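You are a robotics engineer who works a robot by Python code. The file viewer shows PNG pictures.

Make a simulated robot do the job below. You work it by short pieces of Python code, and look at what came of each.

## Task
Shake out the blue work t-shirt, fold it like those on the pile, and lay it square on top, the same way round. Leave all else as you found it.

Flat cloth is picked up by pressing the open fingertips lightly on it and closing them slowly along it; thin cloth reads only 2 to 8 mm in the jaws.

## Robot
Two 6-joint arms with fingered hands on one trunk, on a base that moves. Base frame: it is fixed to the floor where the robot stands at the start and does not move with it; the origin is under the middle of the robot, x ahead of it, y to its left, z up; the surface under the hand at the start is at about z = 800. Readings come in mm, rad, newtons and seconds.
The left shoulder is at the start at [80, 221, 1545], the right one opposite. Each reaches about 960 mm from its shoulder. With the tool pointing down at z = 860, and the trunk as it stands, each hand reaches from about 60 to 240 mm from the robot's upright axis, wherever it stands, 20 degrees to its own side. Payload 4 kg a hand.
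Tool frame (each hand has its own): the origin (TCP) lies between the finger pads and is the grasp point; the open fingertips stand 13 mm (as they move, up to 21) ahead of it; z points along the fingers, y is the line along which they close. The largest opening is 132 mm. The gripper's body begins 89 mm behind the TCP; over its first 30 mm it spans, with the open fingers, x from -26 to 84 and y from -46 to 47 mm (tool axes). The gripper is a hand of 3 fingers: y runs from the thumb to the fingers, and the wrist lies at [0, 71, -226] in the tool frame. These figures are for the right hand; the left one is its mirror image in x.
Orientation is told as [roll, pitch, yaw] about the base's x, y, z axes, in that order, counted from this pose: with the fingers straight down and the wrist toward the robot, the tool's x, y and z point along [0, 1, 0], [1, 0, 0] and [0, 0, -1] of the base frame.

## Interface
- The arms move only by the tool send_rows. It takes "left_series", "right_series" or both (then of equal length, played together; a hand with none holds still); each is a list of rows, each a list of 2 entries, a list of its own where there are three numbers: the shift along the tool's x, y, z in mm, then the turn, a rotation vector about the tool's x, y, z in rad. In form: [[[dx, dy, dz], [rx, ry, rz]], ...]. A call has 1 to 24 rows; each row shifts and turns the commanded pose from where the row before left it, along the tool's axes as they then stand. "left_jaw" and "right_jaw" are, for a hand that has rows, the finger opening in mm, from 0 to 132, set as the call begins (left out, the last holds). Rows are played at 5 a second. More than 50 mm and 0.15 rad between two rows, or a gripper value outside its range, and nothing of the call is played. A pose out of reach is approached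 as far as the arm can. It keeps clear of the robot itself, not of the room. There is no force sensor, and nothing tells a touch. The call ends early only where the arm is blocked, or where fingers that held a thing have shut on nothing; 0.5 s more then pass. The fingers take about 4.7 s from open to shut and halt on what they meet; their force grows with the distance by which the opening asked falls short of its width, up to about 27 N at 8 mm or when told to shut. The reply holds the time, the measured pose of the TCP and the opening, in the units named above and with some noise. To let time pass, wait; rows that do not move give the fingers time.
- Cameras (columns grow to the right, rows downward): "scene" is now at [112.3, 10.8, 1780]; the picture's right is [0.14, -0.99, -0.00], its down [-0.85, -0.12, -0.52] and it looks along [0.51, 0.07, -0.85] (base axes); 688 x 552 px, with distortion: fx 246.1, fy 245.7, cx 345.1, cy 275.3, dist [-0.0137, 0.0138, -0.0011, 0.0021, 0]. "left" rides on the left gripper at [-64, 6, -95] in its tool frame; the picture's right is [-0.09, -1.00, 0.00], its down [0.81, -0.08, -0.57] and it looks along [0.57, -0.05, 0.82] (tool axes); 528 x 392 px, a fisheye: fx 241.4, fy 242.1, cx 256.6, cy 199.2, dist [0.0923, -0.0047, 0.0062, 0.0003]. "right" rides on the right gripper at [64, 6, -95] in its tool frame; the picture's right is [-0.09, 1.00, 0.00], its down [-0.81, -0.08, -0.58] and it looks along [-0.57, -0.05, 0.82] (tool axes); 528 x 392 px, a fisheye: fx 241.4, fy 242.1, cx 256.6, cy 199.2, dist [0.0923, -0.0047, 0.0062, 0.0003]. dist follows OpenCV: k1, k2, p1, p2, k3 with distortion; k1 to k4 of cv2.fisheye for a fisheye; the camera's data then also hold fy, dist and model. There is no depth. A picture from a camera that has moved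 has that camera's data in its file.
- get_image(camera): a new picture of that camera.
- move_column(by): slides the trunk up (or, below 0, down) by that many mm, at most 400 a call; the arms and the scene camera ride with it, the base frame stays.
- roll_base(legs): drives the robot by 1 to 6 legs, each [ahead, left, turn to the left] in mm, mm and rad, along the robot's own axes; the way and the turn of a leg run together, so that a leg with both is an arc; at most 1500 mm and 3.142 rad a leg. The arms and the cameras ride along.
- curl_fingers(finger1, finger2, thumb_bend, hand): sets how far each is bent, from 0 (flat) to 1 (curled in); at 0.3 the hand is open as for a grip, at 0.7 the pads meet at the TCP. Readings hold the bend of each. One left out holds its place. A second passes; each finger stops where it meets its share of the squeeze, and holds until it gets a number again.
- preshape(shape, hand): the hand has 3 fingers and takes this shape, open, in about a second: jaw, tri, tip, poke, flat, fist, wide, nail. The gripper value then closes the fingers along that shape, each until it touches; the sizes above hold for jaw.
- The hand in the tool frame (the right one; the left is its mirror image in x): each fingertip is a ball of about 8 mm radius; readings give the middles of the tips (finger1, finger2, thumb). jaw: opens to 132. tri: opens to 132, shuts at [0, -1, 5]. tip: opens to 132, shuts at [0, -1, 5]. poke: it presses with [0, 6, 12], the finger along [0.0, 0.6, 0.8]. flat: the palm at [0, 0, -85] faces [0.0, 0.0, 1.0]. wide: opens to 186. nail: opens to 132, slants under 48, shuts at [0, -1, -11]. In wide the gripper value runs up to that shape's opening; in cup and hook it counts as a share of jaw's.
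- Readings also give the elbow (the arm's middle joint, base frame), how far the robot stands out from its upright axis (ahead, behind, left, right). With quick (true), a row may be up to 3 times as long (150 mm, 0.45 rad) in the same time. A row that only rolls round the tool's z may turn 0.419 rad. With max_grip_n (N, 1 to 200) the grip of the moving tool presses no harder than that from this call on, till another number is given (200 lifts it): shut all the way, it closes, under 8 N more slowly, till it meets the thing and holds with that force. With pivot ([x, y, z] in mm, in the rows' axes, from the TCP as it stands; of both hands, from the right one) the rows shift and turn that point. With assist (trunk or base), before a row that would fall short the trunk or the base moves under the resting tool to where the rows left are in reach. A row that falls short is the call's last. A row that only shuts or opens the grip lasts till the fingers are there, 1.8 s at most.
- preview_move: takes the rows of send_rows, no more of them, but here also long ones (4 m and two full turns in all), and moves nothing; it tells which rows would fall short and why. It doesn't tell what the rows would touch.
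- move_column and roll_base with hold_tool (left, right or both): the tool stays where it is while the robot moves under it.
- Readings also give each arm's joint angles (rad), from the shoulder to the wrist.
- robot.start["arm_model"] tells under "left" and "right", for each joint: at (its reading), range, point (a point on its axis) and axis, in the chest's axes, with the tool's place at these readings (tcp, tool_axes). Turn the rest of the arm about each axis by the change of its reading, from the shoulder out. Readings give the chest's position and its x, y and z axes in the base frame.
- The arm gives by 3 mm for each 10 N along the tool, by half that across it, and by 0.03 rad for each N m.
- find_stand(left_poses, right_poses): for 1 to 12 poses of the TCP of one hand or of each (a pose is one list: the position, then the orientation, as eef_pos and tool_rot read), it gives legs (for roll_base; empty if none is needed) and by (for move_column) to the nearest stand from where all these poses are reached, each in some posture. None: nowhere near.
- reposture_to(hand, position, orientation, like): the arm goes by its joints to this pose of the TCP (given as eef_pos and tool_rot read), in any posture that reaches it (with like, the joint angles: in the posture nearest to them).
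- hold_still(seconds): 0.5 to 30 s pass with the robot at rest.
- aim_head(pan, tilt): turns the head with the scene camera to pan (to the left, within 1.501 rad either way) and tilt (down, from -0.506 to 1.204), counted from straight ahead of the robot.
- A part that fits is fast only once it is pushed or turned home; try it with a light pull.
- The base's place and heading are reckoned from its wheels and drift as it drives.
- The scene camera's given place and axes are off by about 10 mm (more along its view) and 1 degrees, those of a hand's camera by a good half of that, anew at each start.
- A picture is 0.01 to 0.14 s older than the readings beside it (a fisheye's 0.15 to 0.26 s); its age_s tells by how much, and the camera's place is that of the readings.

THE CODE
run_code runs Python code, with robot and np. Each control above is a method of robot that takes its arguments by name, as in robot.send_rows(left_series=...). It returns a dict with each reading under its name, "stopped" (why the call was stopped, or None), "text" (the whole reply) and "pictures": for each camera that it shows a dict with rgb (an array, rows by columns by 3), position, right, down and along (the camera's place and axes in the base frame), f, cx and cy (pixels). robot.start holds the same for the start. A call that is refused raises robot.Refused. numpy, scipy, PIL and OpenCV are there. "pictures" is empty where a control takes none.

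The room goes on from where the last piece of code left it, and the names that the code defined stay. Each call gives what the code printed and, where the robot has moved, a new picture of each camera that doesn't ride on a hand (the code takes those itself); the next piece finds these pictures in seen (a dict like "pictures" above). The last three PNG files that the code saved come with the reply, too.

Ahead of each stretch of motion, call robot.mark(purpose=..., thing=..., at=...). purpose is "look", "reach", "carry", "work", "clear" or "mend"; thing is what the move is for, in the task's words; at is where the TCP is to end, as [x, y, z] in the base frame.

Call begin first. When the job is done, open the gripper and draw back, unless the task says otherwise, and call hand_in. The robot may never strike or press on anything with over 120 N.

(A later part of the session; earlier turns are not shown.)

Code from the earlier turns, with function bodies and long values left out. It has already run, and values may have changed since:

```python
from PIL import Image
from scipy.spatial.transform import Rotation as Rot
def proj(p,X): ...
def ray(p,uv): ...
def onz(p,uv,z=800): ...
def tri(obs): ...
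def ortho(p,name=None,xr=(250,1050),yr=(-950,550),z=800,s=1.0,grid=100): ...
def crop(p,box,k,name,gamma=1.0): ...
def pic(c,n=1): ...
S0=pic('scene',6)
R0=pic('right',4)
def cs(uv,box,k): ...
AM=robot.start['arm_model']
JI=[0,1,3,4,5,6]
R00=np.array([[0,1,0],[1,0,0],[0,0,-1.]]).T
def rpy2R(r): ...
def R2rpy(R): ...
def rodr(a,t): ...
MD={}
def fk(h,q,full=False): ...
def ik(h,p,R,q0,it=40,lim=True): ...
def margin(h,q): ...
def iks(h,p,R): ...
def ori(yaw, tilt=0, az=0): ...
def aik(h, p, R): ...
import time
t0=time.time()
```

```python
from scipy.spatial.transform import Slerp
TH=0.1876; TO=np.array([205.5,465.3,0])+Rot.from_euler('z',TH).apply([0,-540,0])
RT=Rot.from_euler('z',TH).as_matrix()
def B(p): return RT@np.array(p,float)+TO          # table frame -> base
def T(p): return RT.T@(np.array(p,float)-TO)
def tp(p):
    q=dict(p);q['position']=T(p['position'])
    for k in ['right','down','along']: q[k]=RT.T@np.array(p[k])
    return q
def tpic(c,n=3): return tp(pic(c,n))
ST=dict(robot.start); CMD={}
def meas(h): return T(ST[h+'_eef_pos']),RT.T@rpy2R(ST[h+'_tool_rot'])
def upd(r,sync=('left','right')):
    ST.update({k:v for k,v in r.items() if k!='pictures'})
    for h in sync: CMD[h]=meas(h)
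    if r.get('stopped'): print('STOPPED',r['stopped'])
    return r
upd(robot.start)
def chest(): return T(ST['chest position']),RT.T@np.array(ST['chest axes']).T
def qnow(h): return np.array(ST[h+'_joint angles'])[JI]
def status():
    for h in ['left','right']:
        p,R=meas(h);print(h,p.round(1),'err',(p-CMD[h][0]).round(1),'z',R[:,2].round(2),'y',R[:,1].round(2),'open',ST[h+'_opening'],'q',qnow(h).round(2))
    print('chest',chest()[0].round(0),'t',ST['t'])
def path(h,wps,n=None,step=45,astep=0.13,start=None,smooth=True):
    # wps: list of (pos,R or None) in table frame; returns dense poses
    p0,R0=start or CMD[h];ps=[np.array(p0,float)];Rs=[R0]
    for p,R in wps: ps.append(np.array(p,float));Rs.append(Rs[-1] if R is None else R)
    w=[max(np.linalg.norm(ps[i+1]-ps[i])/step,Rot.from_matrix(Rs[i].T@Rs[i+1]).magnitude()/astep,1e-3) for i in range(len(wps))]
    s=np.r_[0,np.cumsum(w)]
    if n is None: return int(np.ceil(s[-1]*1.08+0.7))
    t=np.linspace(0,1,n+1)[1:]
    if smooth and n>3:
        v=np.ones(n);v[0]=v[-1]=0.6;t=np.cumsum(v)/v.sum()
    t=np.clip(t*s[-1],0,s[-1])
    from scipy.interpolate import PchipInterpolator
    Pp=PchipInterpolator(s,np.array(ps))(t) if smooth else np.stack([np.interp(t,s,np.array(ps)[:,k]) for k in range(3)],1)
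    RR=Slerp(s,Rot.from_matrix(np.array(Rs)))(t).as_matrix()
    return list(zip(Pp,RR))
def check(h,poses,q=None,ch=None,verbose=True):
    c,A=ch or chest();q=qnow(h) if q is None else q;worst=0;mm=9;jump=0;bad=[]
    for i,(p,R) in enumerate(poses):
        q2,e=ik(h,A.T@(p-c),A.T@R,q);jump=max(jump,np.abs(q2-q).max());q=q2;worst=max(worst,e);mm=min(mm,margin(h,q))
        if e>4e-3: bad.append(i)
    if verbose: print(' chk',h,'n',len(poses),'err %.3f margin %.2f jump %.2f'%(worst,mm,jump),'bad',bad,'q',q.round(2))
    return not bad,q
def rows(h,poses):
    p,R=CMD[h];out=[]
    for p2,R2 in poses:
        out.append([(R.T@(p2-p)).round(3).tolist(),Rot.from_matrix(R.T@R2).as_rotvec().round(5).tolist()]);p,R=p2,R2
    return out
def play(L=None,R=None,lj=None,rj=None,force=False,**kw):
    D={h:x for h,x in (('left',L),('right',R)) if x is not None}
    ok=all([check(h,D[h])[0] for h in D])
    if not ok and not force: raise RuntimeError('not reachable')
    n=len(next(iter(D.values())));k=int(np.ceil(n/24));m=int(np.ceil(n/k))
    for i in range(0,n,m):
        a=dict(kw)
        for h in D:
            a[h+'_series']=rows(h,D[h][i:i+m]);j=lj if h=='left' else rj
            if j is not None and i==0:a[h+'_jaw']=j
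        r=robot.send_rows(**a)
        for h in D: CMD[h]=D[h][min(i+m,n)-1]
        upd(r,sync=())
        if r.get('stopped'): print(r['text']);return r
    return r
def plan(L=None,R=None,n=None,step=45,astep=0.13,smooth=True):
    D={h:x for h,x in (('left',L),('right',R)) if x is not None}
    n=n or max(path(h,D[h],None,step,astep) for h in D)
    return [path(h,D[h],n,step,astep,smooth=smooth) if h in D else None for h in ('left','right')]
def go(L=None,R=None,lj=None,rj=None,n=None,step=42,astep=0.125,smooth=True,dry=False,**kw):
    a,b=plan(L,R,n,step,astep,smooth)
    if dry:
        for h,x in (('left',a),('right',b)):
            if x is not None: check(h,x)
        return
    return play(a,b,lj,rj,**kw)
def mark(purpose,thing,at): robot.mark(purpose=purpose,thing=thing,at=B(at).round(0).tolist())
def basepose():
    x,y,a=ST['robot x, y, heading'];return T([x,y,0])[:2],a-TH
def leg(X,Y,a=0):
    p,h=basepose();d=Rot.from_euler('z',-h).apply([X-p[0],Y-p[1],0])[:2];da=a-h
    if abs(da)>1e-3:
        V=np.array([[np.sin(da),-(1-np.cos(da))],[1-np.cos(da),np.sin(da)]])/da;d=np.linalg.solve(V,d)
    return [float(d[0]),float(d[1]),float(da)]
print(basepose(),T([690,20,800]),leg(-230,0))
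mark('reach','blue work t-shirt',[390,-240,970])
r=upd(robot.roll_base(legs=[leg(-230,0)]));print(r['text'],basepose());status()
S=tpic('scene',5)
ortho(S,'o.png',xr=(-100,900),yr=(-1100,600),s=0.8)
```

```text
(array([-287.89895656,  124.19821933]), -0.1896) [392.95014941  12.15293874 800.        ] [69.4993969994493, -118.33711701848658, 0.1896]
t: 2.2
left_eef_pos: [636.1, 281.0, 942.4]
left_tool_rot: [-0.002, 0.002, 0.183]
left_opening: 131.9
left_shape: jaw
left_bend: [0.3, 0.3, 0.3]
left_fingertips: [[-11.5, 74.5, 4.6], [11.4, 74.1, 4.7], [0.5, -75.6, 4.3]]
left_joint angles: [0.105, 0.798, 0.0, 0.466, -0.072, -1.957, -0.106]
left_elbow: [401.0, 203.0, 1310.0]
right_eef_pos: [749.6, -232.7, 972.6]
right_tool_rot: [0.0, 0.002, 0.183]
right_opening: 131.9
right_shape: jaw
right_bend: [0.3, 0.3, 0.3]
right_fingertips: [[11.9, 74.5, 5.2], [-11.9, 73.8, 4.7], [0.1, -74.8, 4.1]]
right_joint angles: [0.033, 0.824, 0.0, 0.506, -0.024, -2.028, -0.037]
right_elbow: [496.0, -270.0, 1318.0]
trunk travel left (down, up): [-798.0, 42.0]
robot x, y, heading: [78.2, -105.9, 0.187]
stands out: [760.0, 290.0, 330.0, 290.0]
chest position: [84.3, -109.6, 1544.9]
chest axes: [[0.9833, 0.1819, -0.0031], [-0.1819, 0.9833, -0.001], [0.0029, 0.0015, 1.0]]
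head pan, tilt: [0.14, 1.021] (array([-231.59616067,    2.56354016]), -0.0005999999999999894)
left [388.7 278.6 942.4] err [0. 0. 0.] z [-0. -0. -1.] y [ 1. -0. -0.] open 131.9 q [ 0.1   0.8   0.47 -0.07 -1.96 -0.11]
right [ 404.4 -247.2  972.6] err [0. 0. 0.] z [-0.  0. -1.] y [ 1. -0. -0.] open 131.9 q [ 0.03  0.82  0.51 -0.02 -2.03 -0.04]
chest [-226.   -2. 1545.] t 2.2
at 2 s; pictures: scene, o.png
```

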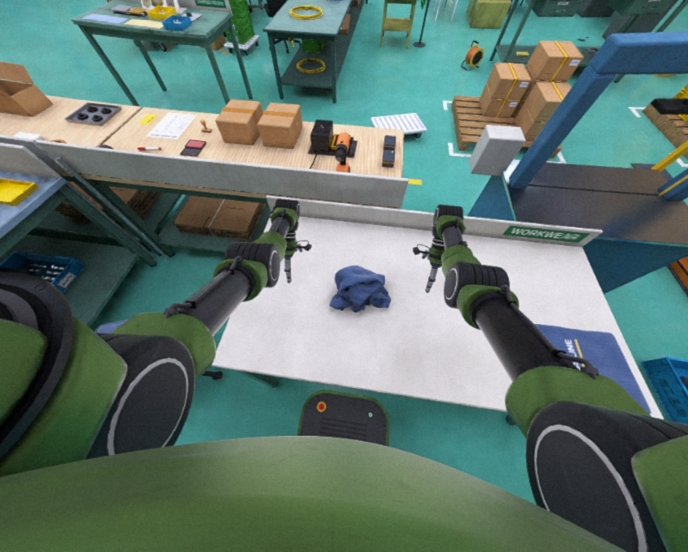

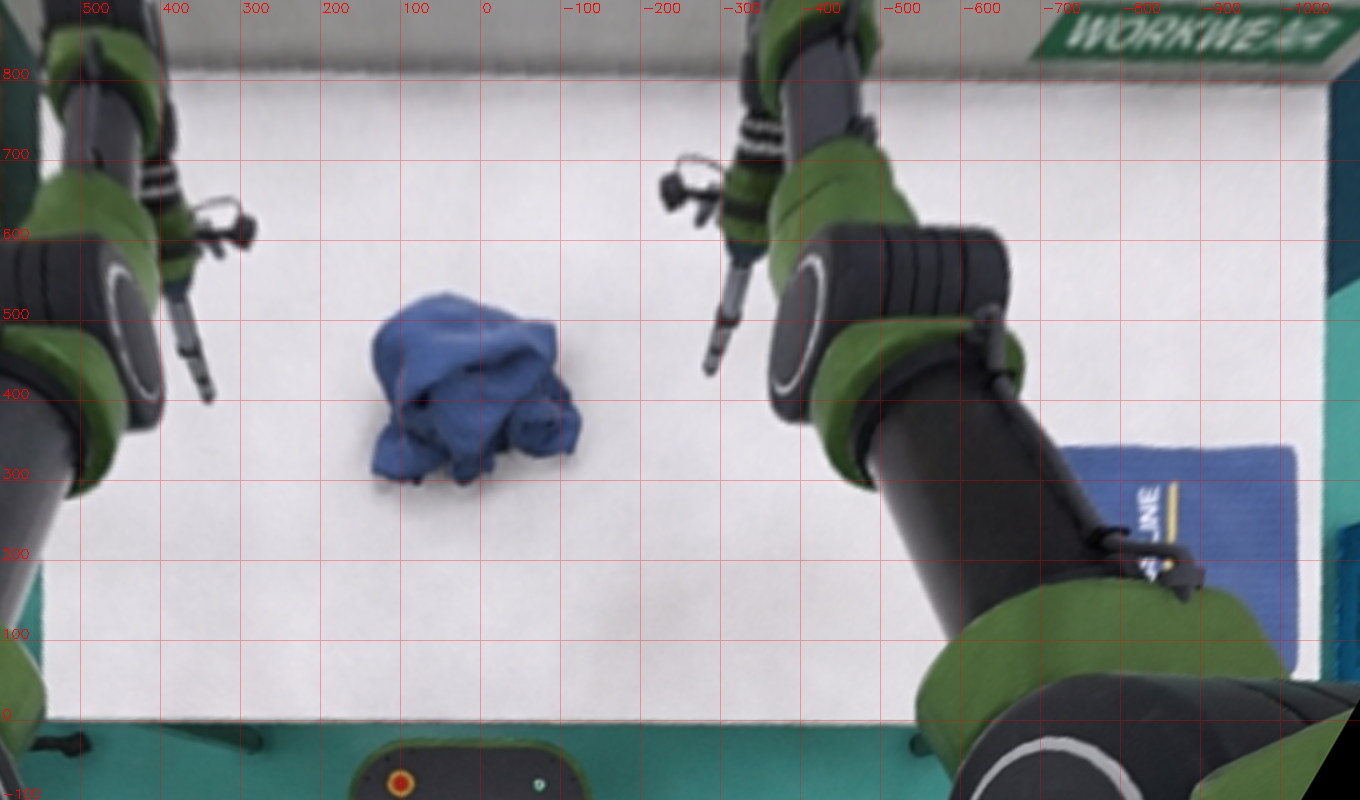

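```python
mark('reach','blue work t-shirt',[335,-20,975])
go(R=[([335,-20,975],ori(1.5,0.15))],rj=90)
status()
R1=tpic('right',3);S1=tpic('scene',4)
crop(R1,(0,0,528,392),2.5,'r.png',0.7)
```

```text
chk right n 14 err 0.117 margin 0.00 jump 0.13 bad [0, 1, 2, 3, 4, 5, 6, 7, 8, 9] q [-0.54  0.43  1.18 -0.66 -1.88 -1.03]
Traceback (most recent call last):
  File "code7", line 3, in <module>
    go(R=[([335,-20,975],ori(1.5,0.15))],rj=90)
    ~~^^^^^^^^^^^^^^^^^^^^^^^^^^^^^^^^^^^^^^^^^
  File "code6", line 78, in go
    return play(a,b,lj,rj,**kw)
  File "code6", line 56, in play
    if not ok and not force: raise RuntimeError('not reachable')
                             ^^^^^^^^^^^^^^^^^^^^^^^^^^^^^^^^^^^
RuntimeError: not reachable
at 2 s; pictures: none, as the robot has not moved
```

```python
def fkT(h,q,ch=None):
    c,A=ch or chest();p,R=fk(h,q);return c+A@p,A@R
def ikT(h,p,R,q=None,ch=None):
    c,A=ch or chest();pc=A.T@(np.array(p,float)-c);Rc=A.T@R
    if q is None:q=qnow(h)
    qq,e=ik(h,pc,Rc,q,80)
    if e>2e-3:
        s=iks(h,pc,Rc)
        if not s: return None
        qq=min(s,key=lambda x:np.abs(x-q).sum())
    return qq
def jwps(h,p,R,k=6,q=None):
    q0=qnow(h);q1=ikT(h,p,R,q)
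    assert q1 is not None,'no ik'
    return [fkT(h,q0+(q1-q0)*t) for t in np.linspace(0,1,k+1)[1:-1]]+[(np.array(p,float),R)]
w=jwps('right',[335,-20,975],ori(1.5,0.15));print([x[0].round() for x in w])
go(R=w,rj=90,force=True)
status()
R1=tpic('right',3);S1=tpic('scene',4)
crop(R1,(0,0,528,392),2.5,'r.png',0.7)
```

```text
[array([ 405., -204.,  967.]), array([ 403., -161.,  963.]), array([ 394., -120.,  962.]), array([379., -81., 963.]), array([359., -48., 968.]), array([335., -20., 975.])]
 chk right n 14 err 0.000 margin 0.00 jump 0.10 bad [] q [-0.54  0.43  1.18 -0.66 -1.88 -1.03]
left [389.  278.5 942.4] err [ 0.4 -0.2  0. ] z [-0. -0. -1.] y [ 1. -0. -0.] open 131.9 q [ 0.1   0.8   0.46 -0.07 -1.95 -0.11]
right [333.4 -20.3 975.6] err [-1.6 -0.3  0.6] z [ 0.15  0.   -0.99] y [0.07 1.   0.01] open 88.9 q [-0.55  0.41  1.22 -0.66 -1.9  -1.04]
chest [-226.   -2. 1545.] t 6.1
at 6 s; pictures: scene, r.png
```

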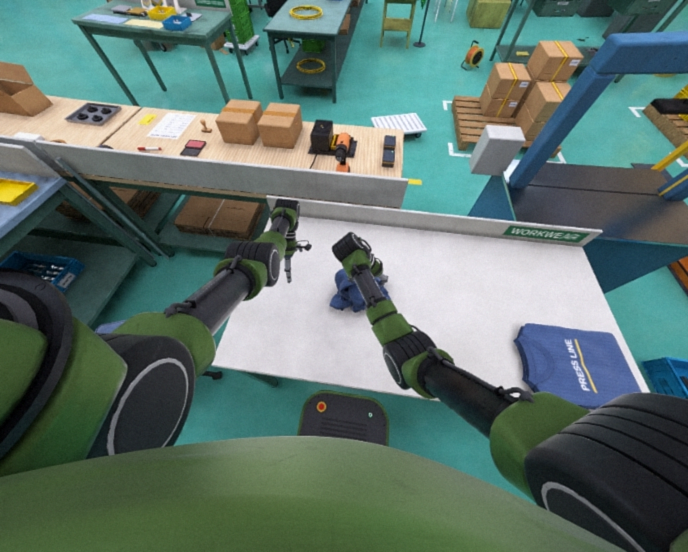

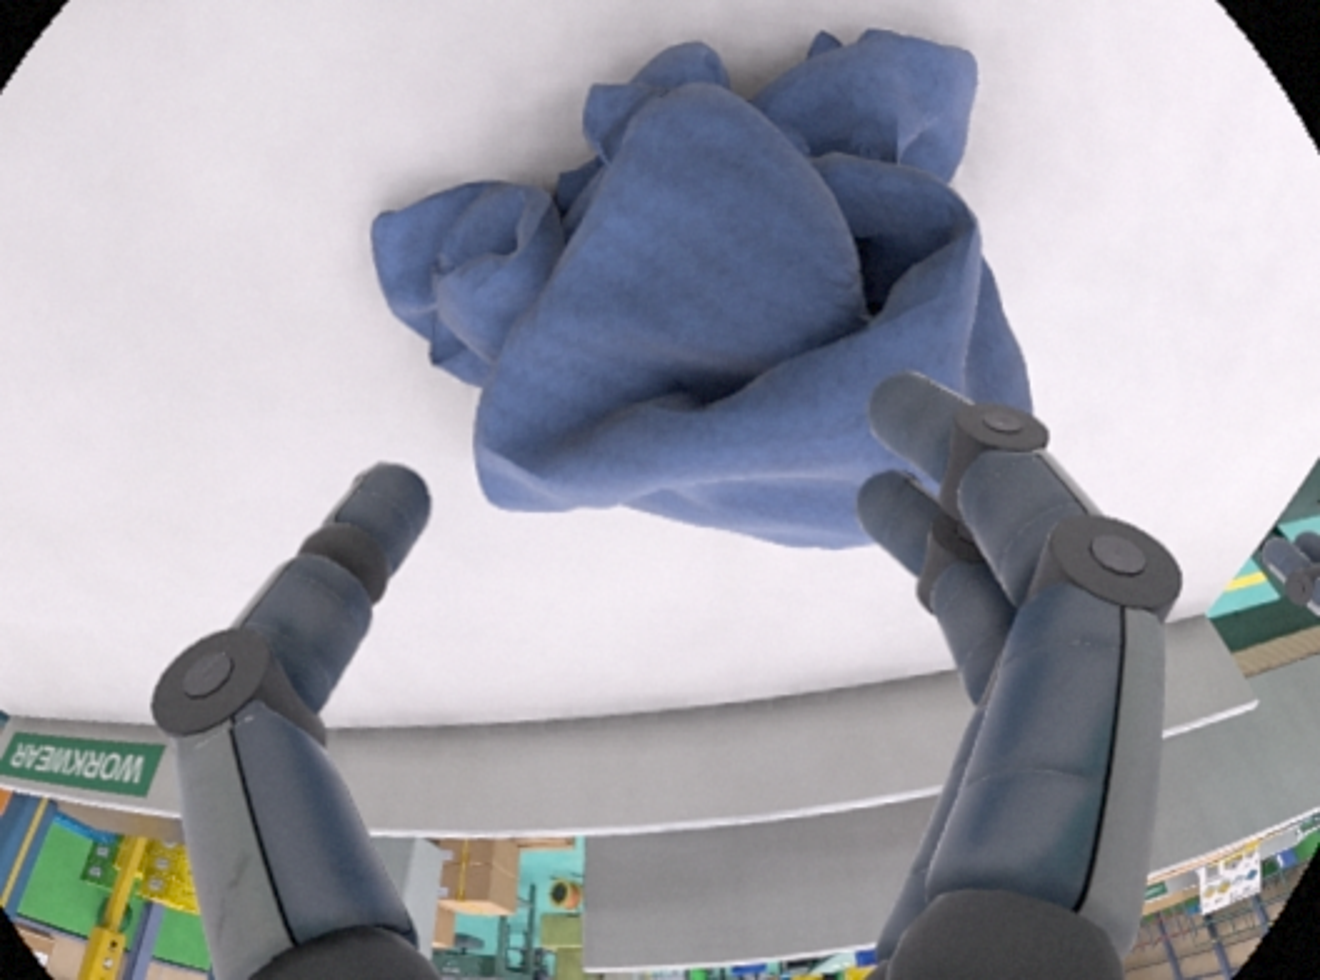

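```python
ortho(S1,'o.png',xr=(-50,400),yr=(-1050,-520),z=858,s=2,grid=50)
def enh(a,lo=30,hi=170):
    g=a.astype(float); return np.clip((g-lo)/(hi-lo)*255,0,255).astype(np.uint8)
R1=tpic('right',8)
im=Image.fromarray(enh(R1['rgb'],20,150)).crop((135,0,425,230)).resize((290*5,230*5),Image.BICUBIC);im.save('r.png')
crop(S,(320,255,400,320),13,'c.png',0.7)
```

```text
at 6 s; pictures: o.png, r.png, c.png
```

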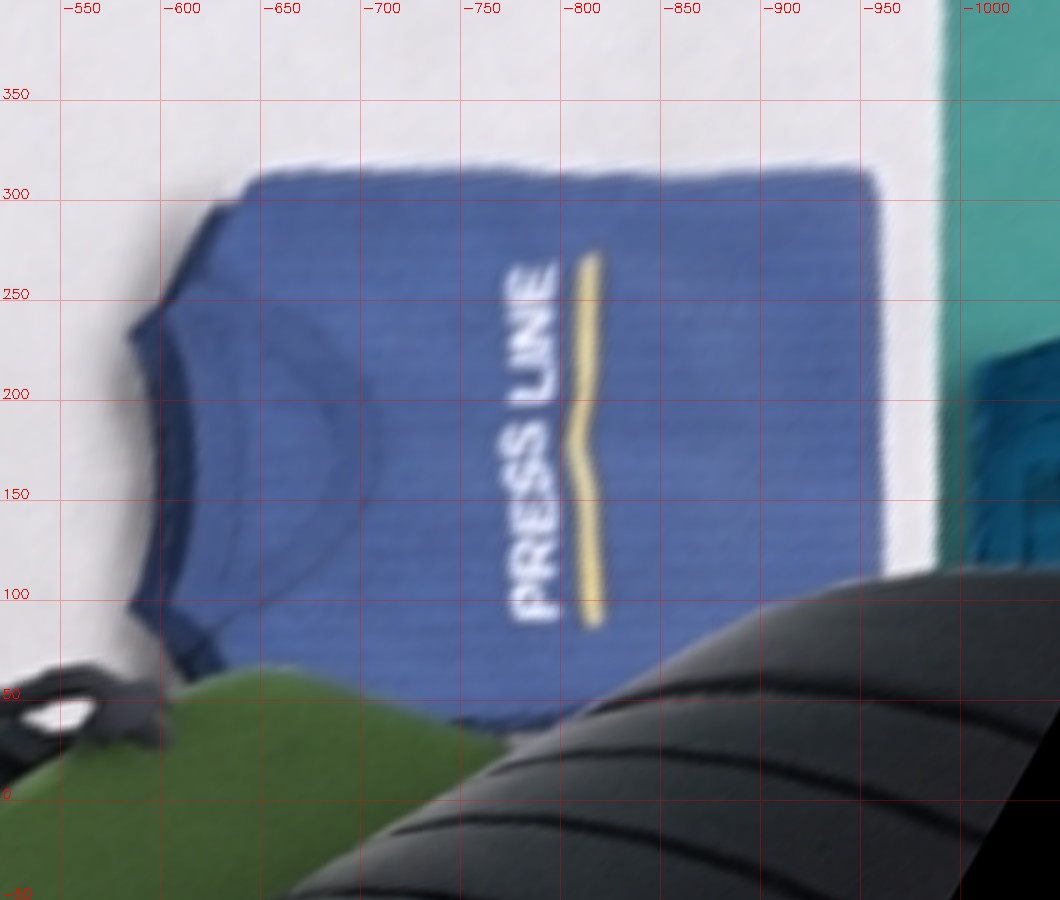

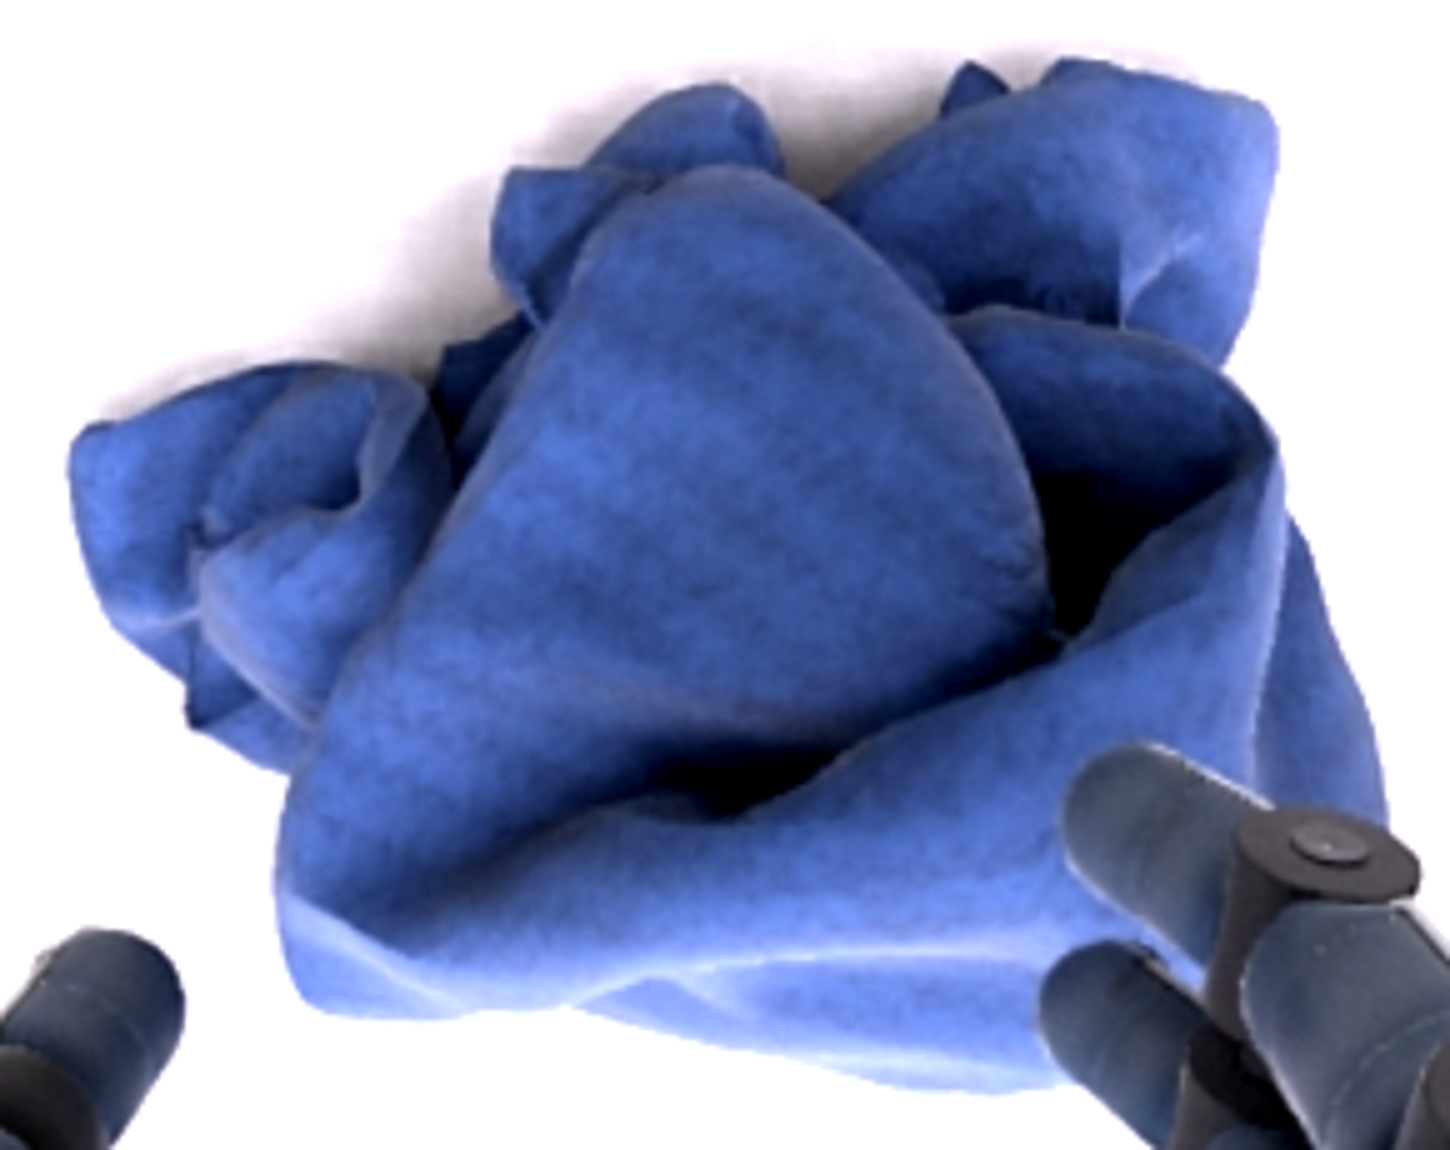

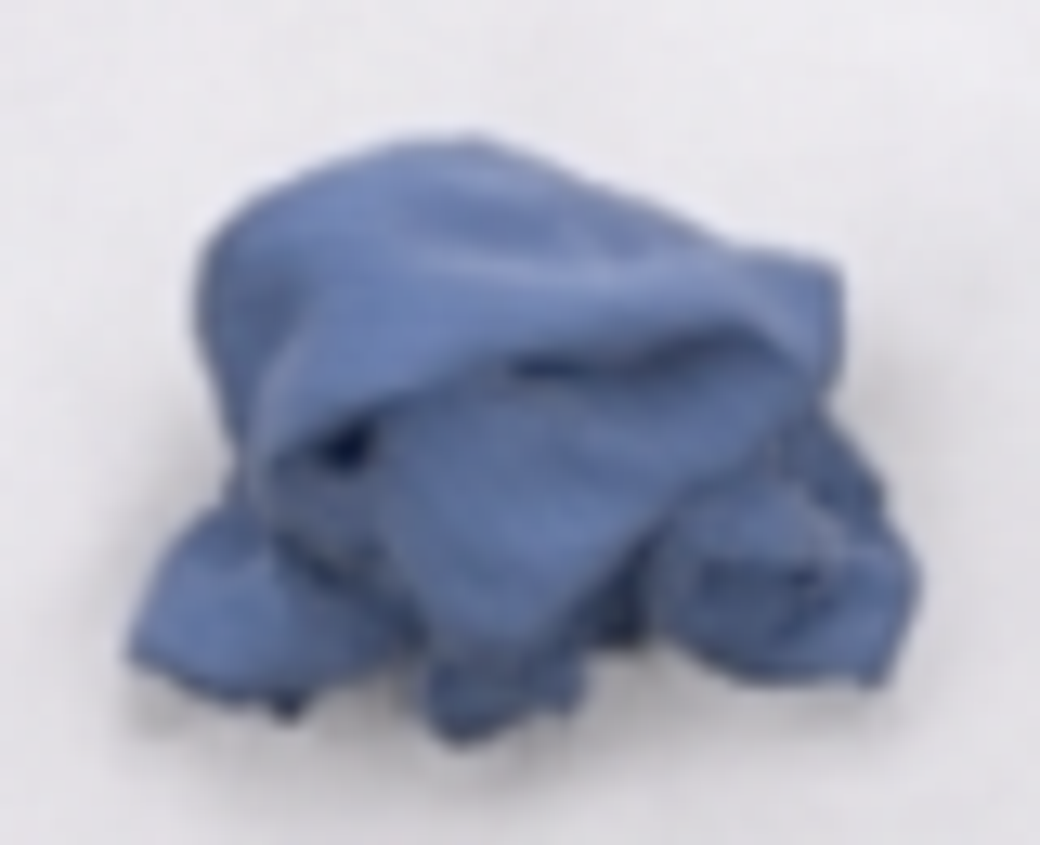

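```python
for n,a,b in [('Rlobe corner',(880,680),(75,440)),('Llobe corner',(130,655),(1265,110)),('mid tip',(460,740),(720,88)),('top right',(835,272),(305,1005)),('hole',(345,445),(1090,540)),('hole2',(550,368),(735,790)),('ridge L',(262,470),(1265,440)),('small tip',(288,715),(968,65))]:
    o=[(S,cs(a,(320,255),13)),(R1,cs(b,(135,0),5))]
    X,e=tri(o);print(n,X.round(),np.round(e,1),onz(*o[0],815).round(),onz(*o[1],815).round())
ortho(R1,'o.png',xr=(230,560),yr=(-190,200),z=825,s=3,grid=50)
```

```text
Rlobe corner [ 303. -104.  864.] [3.5 3.5] [ 329. -112.  815.] [ 311. -124.  815.]
Llobe corner [290. 123. 826.] [11.8 11.8] [305. 132. 815.] [282. 119. 815.]
mid tip [270.  16. 857.] [5.3 5.3] [290.  21. 815.] [272.  15. 815.]
top right [425. -88. 888.] [12.9 12.9] [484. -89. 815.] [ 475. -127.  815.]
hole [354.  67. 871.] [7.7 7.7] [392.  73. 815.] [371.  85. 815.]
hole2 [459.   4. 766.] [2.1 2.1] [432.   6. 815.] [426.   0. 815.]
ridge L [332.  90. 888.] [8.4 8.4] [379.  99. 815.] [351. 125. 815.]
small tip [277.  66. 831.] [11.9 11.9] [291.  78. 815.] [272.  60. 815.]
at 6 s; pictures: o.png
```

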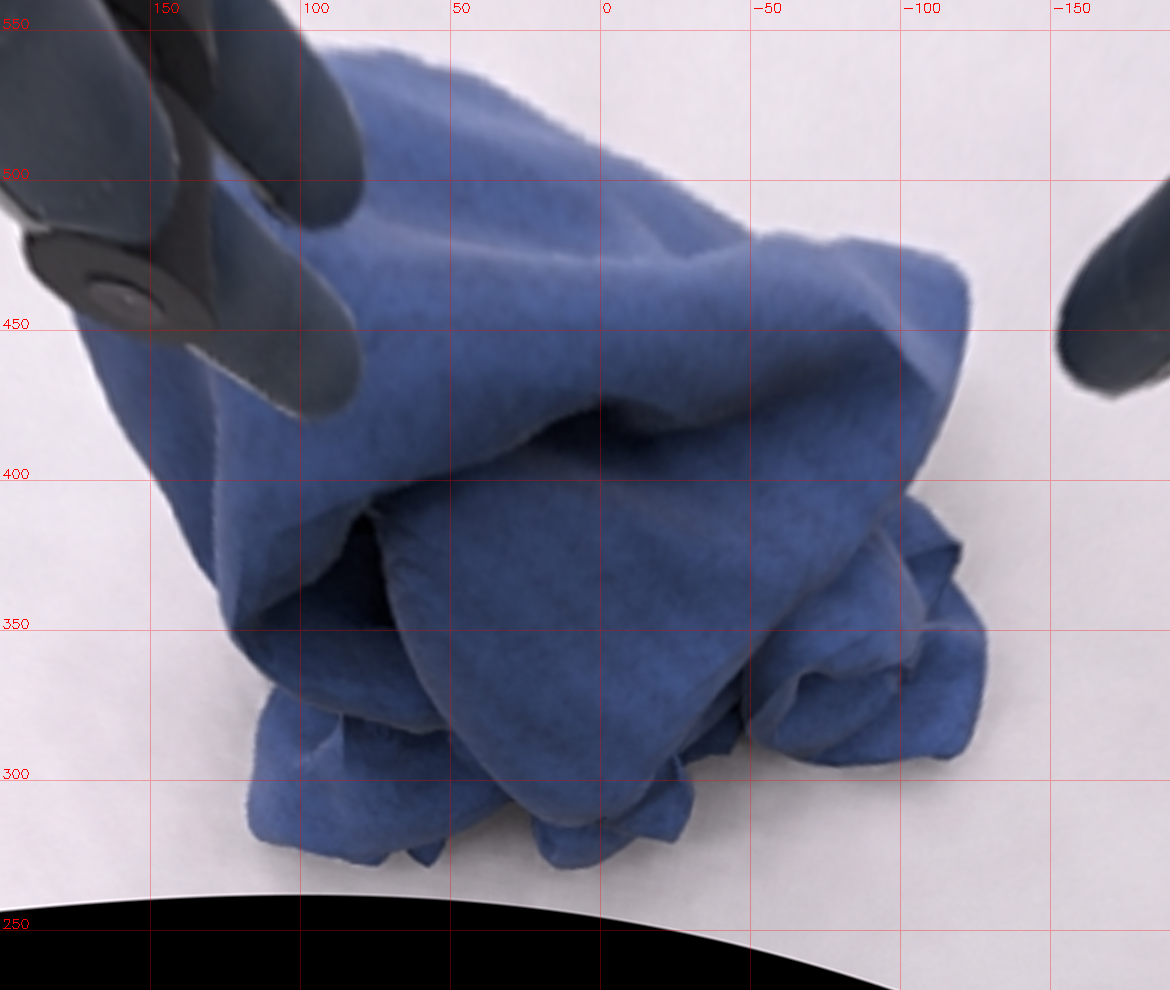

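```python
Rg=ori(2.1,0.1)
mark('reach','blue work t-shirt',[326,-96,826])
go(R=[([320,-96,900],Rg),([326,-96,826],Rg)],rj=82,step=30)
status()
Ra=tpic('right',2)
def hold(L=False,R=False,n=1,lj=None,rj=None,**kw):
    return play([CMD['left']]*n if L else None,[CMD['right']]*n if R else None,lj,rj,**kw)
hold(R=True,n=3,rj=0)
status()
Rb=tpic('right',2)
Image.fromarray(np.hstack([Ra['rgb'],Rb['rgb']])).resize((1584,588)).save('r.png')
```

```text
chk right n 9 err 0.000 margin 0.16 jump 0.14 bad [] q [-0.43  0.32  0.9  -0.81 -1.18 -1.34]
left [389.3 278.2 942.3] err [ 0.6 -0.4 -0.1] z [-0.  0. -1.] y [ 1. -0. -0.] open 131.9 q [ 0.1   0.8   0.46 -0.07 -1.95 -0.11]
right [323.7 -97.  826.5] err [-2.3 -1.   0.5] z [ 0.1 -0.  -1. ] y [-0.5   0.86 -0.05] open 80.6 q [-0.43  0.29  0.94 -0.8  -1.2  -1.35]
chest [-226.   -3. 1545.] t 8.4
 chk right n 3 err 0.000 margin 0.83 jump 0.05 bad [] q [-0.43  0.32  0.9  -0.81 -1.18 -1.34]
left [389.  278.2 942.4] err [ 0.3 -0.5  0. ] z [-0.  0. -1.] y [ 1. -0. -0.] open 131.9 q [ 0.1   0.8   0.46 -0.07 -1.95 -0.11]
right [323.6 -97.1 826.7] err [-2.4 -1.1  0.7] z [ 0.1 -0.  -1. ] y [-0.5   0.86 -0.05] open 0.0 q [-0.43  0.29  0.94 -0.8  -1.2  -1.35]
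chest [-226.   -3. 1545.] t 12.6
at 13 s; pictures: scene, r.png
```

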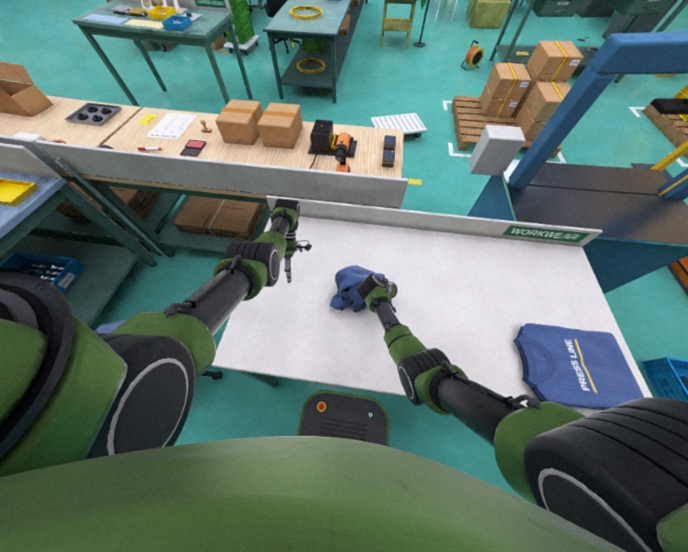

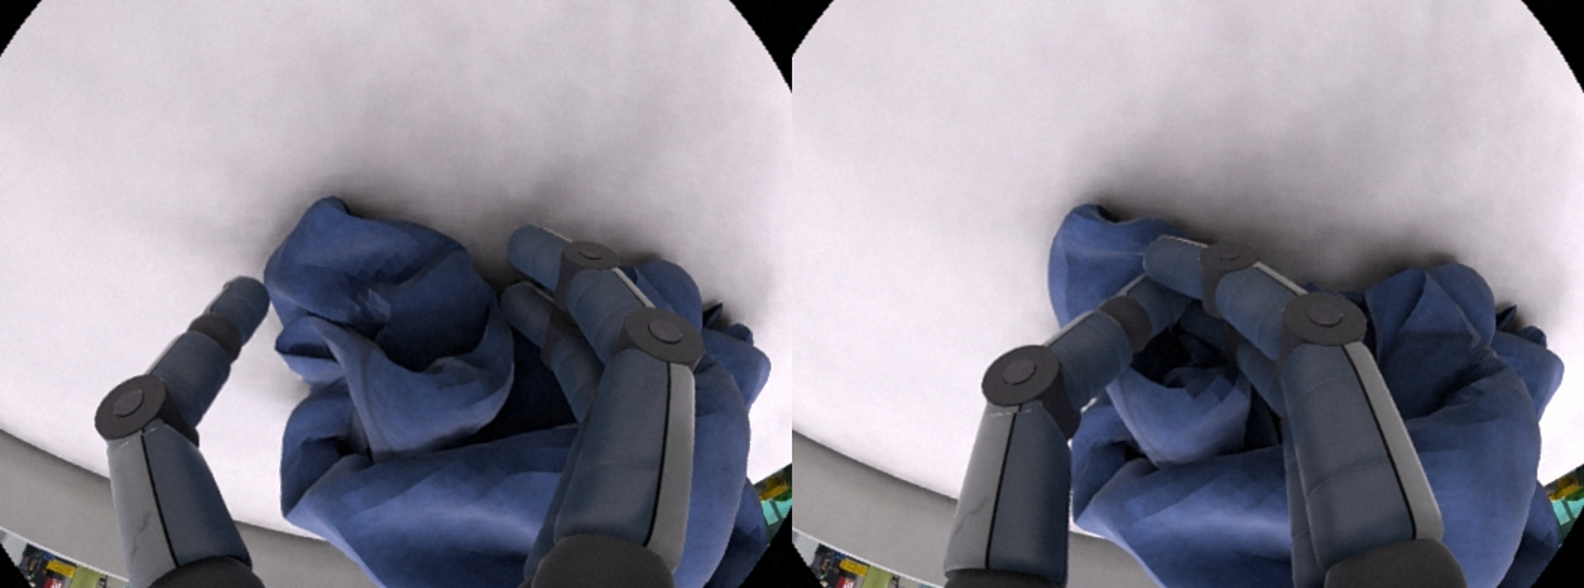

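```python
print(ST['right_fingertips'],ST['right_bend'])
mark('carry','blue work t-shirt',[326,-96,900])
go(R=[([326,-96,890],Rg)],step=25)
status()
Rc=tpic('right',2)
crop(Rb,(120,90,420,350),3,'a.png',0.6);crop(Rc,(120,90,420,350),3,'b.png',0.6)
```

```text
[[11.8, -2.6, 4.2], [-12.1, 7.5, 7.1], [-0.3, -3.9, 5.4]] [0.74, 0.7, 0.7]
 chk right n 4 err 0.000 margin 0.66 jump 0.10 bad [] q [-0.43  0.24  1.21 -0.76 -1.34 -1.51]
left [389.  278.1 942.5] err [ 0.3 -0.6  0.1] z [-0.  0. -1.] y [ 1. -0. -0.] open 131.9 q [ 0.1   0.8   0.45 -0.07 -1.95 -0.11]
right [323.7 -96.9 890.8] err [-2.3 -0.9  0.8] z [ 0.1 -0.  -1. ] y [-0.5   0.86 -0.05] open 0.0 q [-0.43  0.22  1.24 -0.76 -1.36 -1.51]
chest [-226.   -3. 1545.] t 13.9
at 14 s; pictures: scene, a.png, b.png
```

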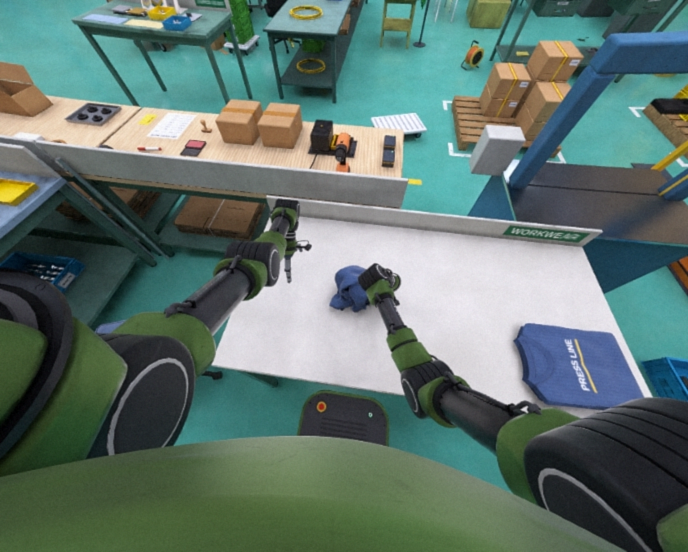

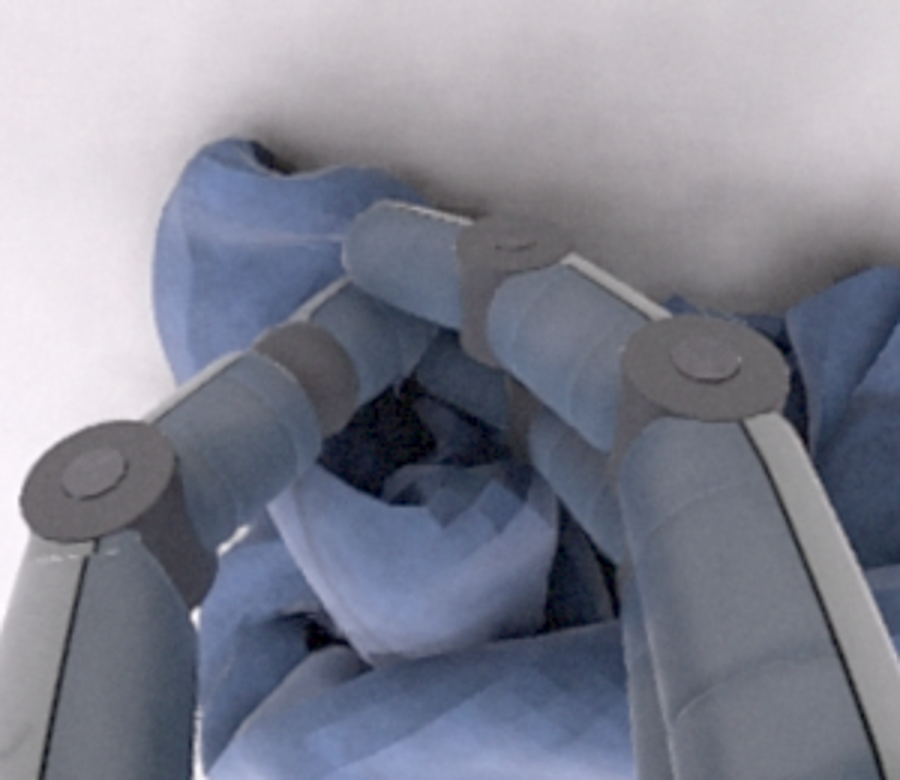

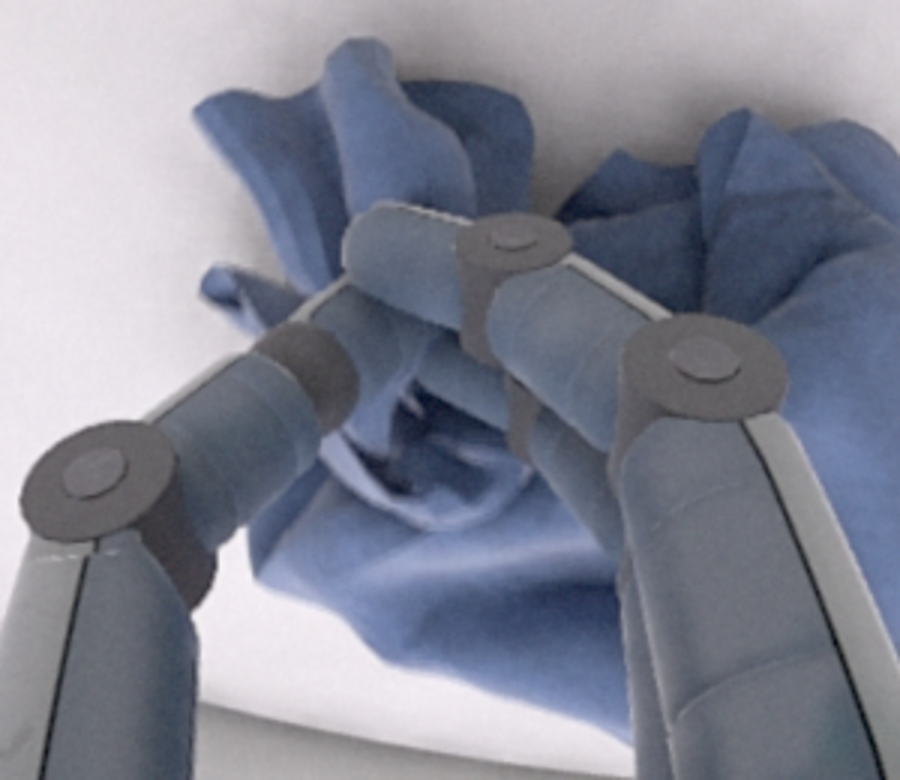

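```python
for q in [[-0.1,1.3,1.3,-0.8,-1.3,-1.5],[0.1,1.4,1.3,-0.8,-1.6,-1.5],[0.1,1.5,1.2,-0.6,-1.8,-1.5],[0.1,1.5,1.2,-0.6,-1.8,-2.2],[0.1,1.5,1.2,-0.9,-1.7,-2.2],[0.0,1.5,1.2,-0.6,-1.8,-2.6]]:
    p,R=fkT('right',np.array(q));print(q,p.round(),'z',R[:,2].round(2),'x',R[:,0].round(2),'y',R[:,1].round(2))
```

```text
[-0.1, 1.3, 1.3, -0.8, -1.3, -1.5] [ 645. -235. 1703.] z [ 0.96  0.02 -0.28] x [-0.28 -0.17 -0.95] y [-0.06  0.99 -0.16]
[0.1, 1.4, 1.3, -0.8, -1.6, -1.5] [ 585. -396. 1720.] z [ 0.89 -0.2  -0.4 ] x [-0.39  0.11 -0.91] y [0.23 0.97 0.02]
[0.1, 1.5, 1.2, -0.6, -1.8, -1.5] [ 582. -348. 1714.] z [ 0.84  0.01 -0.54] x [-0.52  0.24 -0.82] y [0.12 0.97 0.21]
[0.1, 1.5, 1.2, -0.6, -1.8, -2.2] [ 538. -350. 1670.] z [ 0.53  0.   -0.85] x [-0.81 -0.3  -0.51] y [-0.25  0.95 -0.16]
[0.1, 1.5, 1.2, -0.9, -1.7, -2.2] [ 522. -414. 1697.] z [ 0.54 -0.29 -0.79] x [-0.84 -0.2  -0.5 ] y [-0.01  0.94 -0.35]
[0.0, 1.5, 1.2, -0.6, -1.8, -2.6] [ 519. -299. 1657.] z [ 0.33 -0.08 -0.94] x [-0.74 -0.64 -0.21] y [-0.58  0.77 -0.27]
at 14 s; pictures: none, as the robot has not moved
```

```python
for tl in [0.9,1.1,1.3]:
  for p in [[400,-60,1760],[450,-60,1760]]:
    print(tl,p,ikT('right',p,ori(1.7,tl)))
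W=[([350,-90,1100],ori(2.0,0.35)),([400,-80,1450],ori(1.85,0.85)),([430,-70,1760],ori(1.7,1.25))]
go(R=W,dry=True)
```

```text
0.9 [400, -60, 1760] [-0.56767523  1.49429237  1.57599036 -1.30680577 -1.97792172 -2.04611696]
0.9 [450, -60, 1760] [-0.51229829  1.52324653  1.41673883 -1.20278097 -1.93021654 -1.91516006]
1.1 [400, -60, 1760] [-0.59674573  1.38362425  1.73914755 -1.31122114 -1.8440219  -1.95775131]
1.1 [450, -60, 1760] [-0.53635213  1.40492799  1.59434513 -1.22086616 -1.80225999 -1.8376584 ]
1.3 [400, -60, 1760] [-0.61684958  1.26735889  1.87231912 -1.30946887 -1.69655503 -1.84167994]
1.3 [450, -60, 1760] [-0.55291337  1.28625312  1.73397266 -1.23348305 -1.657555   -1.7281262 ]
 chk right n 24 err 0.000 margin 0.19 jump 0.13 bad [] q [-0.55  1.3   1.78 -1.24 -1.72 -1.82]
at 14 s; pictures: none, as the robot has not moved
```

```python
mark('carry','blue work t-shirt',[430,-70,1760])
go(R=W)
status()
mark('look','blue work t-shirt',[430,-70,1760])
upd(robot.aim_head(pan=0.0,tilt=0.65),sync=())
S2=tpic('scene',4)
crop(S2,(250,80,490,420),3.5,'c.png',0.7)
```

```text
chk right n 24 err 0.000 margin 0.19 jump 0.13 bad [] q [-0.55  1.3   1.78 -1.24 -1.72 -1.82]
left [389.5 278.5 942. ] err [ 0.8 -0.1 -0.4] z [-0. -0. -1.] y [ 1. -0. -0.] open 131.9 q [ 0.1   0.8   0.46 -0.07 -1.96 -0.11]
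right [ 428.8  -70.3 1761.1] err [-1.2 -0.3  1.1] z [ 0.95  0.   -0.32] y [-0.04  0.99 -0.12] open 0.0 q [-0.56  1.31  1.8  -1.25 -1.73 -1.85]
chest [-225.   -2. 1545.] t 19.5
at 21 s; pictures: scene, c.png
```

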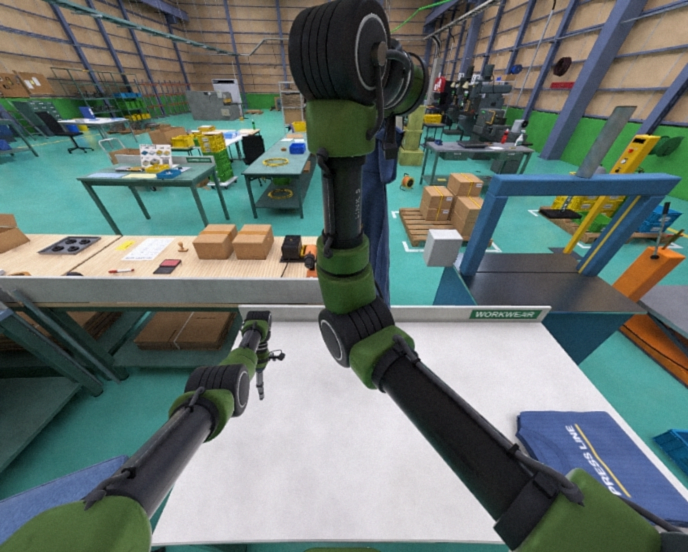

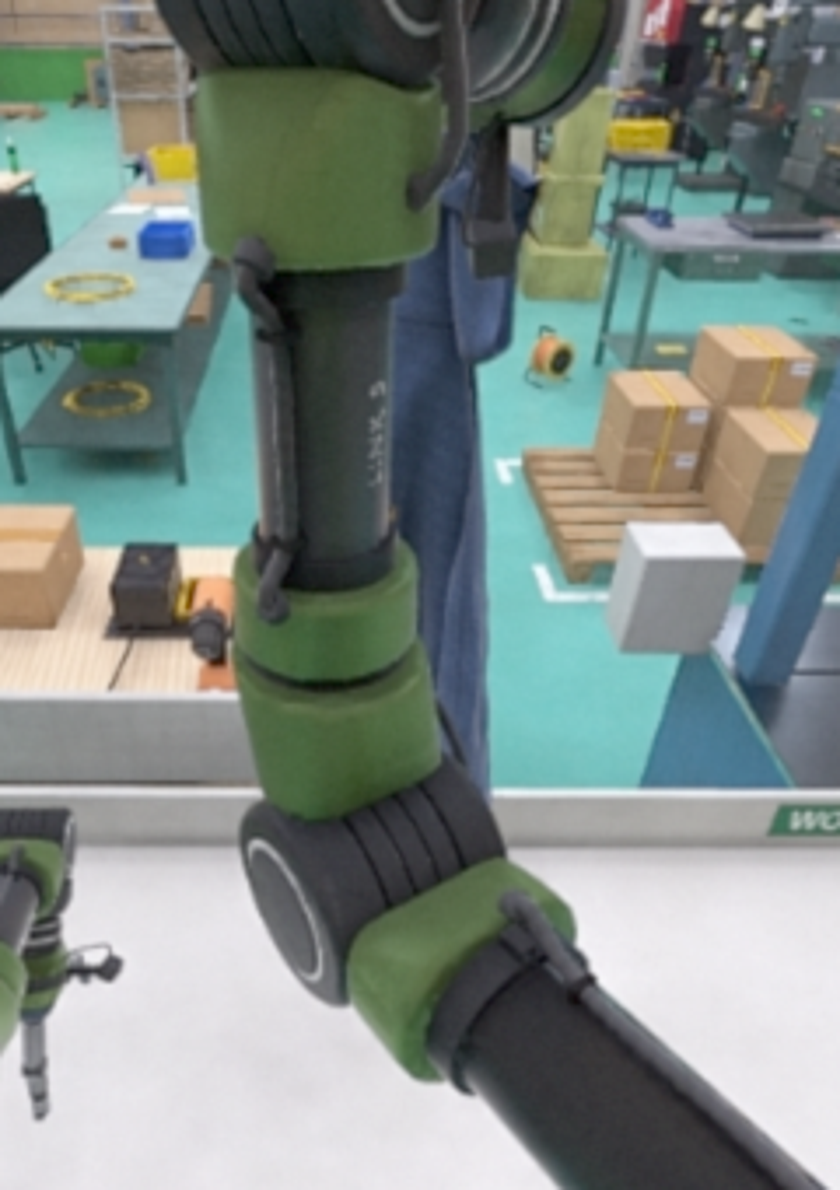

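```python
def Rz(a): return Rot.from_euler('z',a).as_matrix()
for az in [0.8,1.1,1.4]:
  for p in [[380,-70,1760],[330,-50,1760]]:
    R=Rz(az)@ori(1.6,1.25);q=ikT('right',p,R)
    c,A=chest();_,_,ax,pt=fk('right',q,True)
    print(az,p,q.round(2),'elbow',(c+pt[2]).round(),'wrist',(c+pt[4]).round())
for az in [-0.8,-1.1,-1.4]:
  for p in [[300,200,1000],[300,200,1150],[360,-50,950]]:
    for tl in [1.0,1.4]:
      R=Rz(az)@ori(-1.57,tl);q=ikT('left',p,R);print(az,p,tl,None if q is None else q.round(2))
R2=tpic('right',2);crop(R2,(0,0,528,392),2,'r.png',0.7)
```

```text
Traceback (most recent call last):
  File "code16", line 6, in <module>
    c,A=chest();_,_,ax,pt=fk('right',q,True)
                          ~~^^^^^^^^^^^^^^^^
  File "code4", line 20, in fk
    Ri=rodr(m['ax'][i],q[i]-m['at'][i]);t=t+R@(m['pt'][i]-Ri@m['pt'][i]);R=R@Ri
                       ~^^^
TypeError: 'NoneType' object is not subscriptable
at 21 s; pictures: none, as the robot has not moved
```

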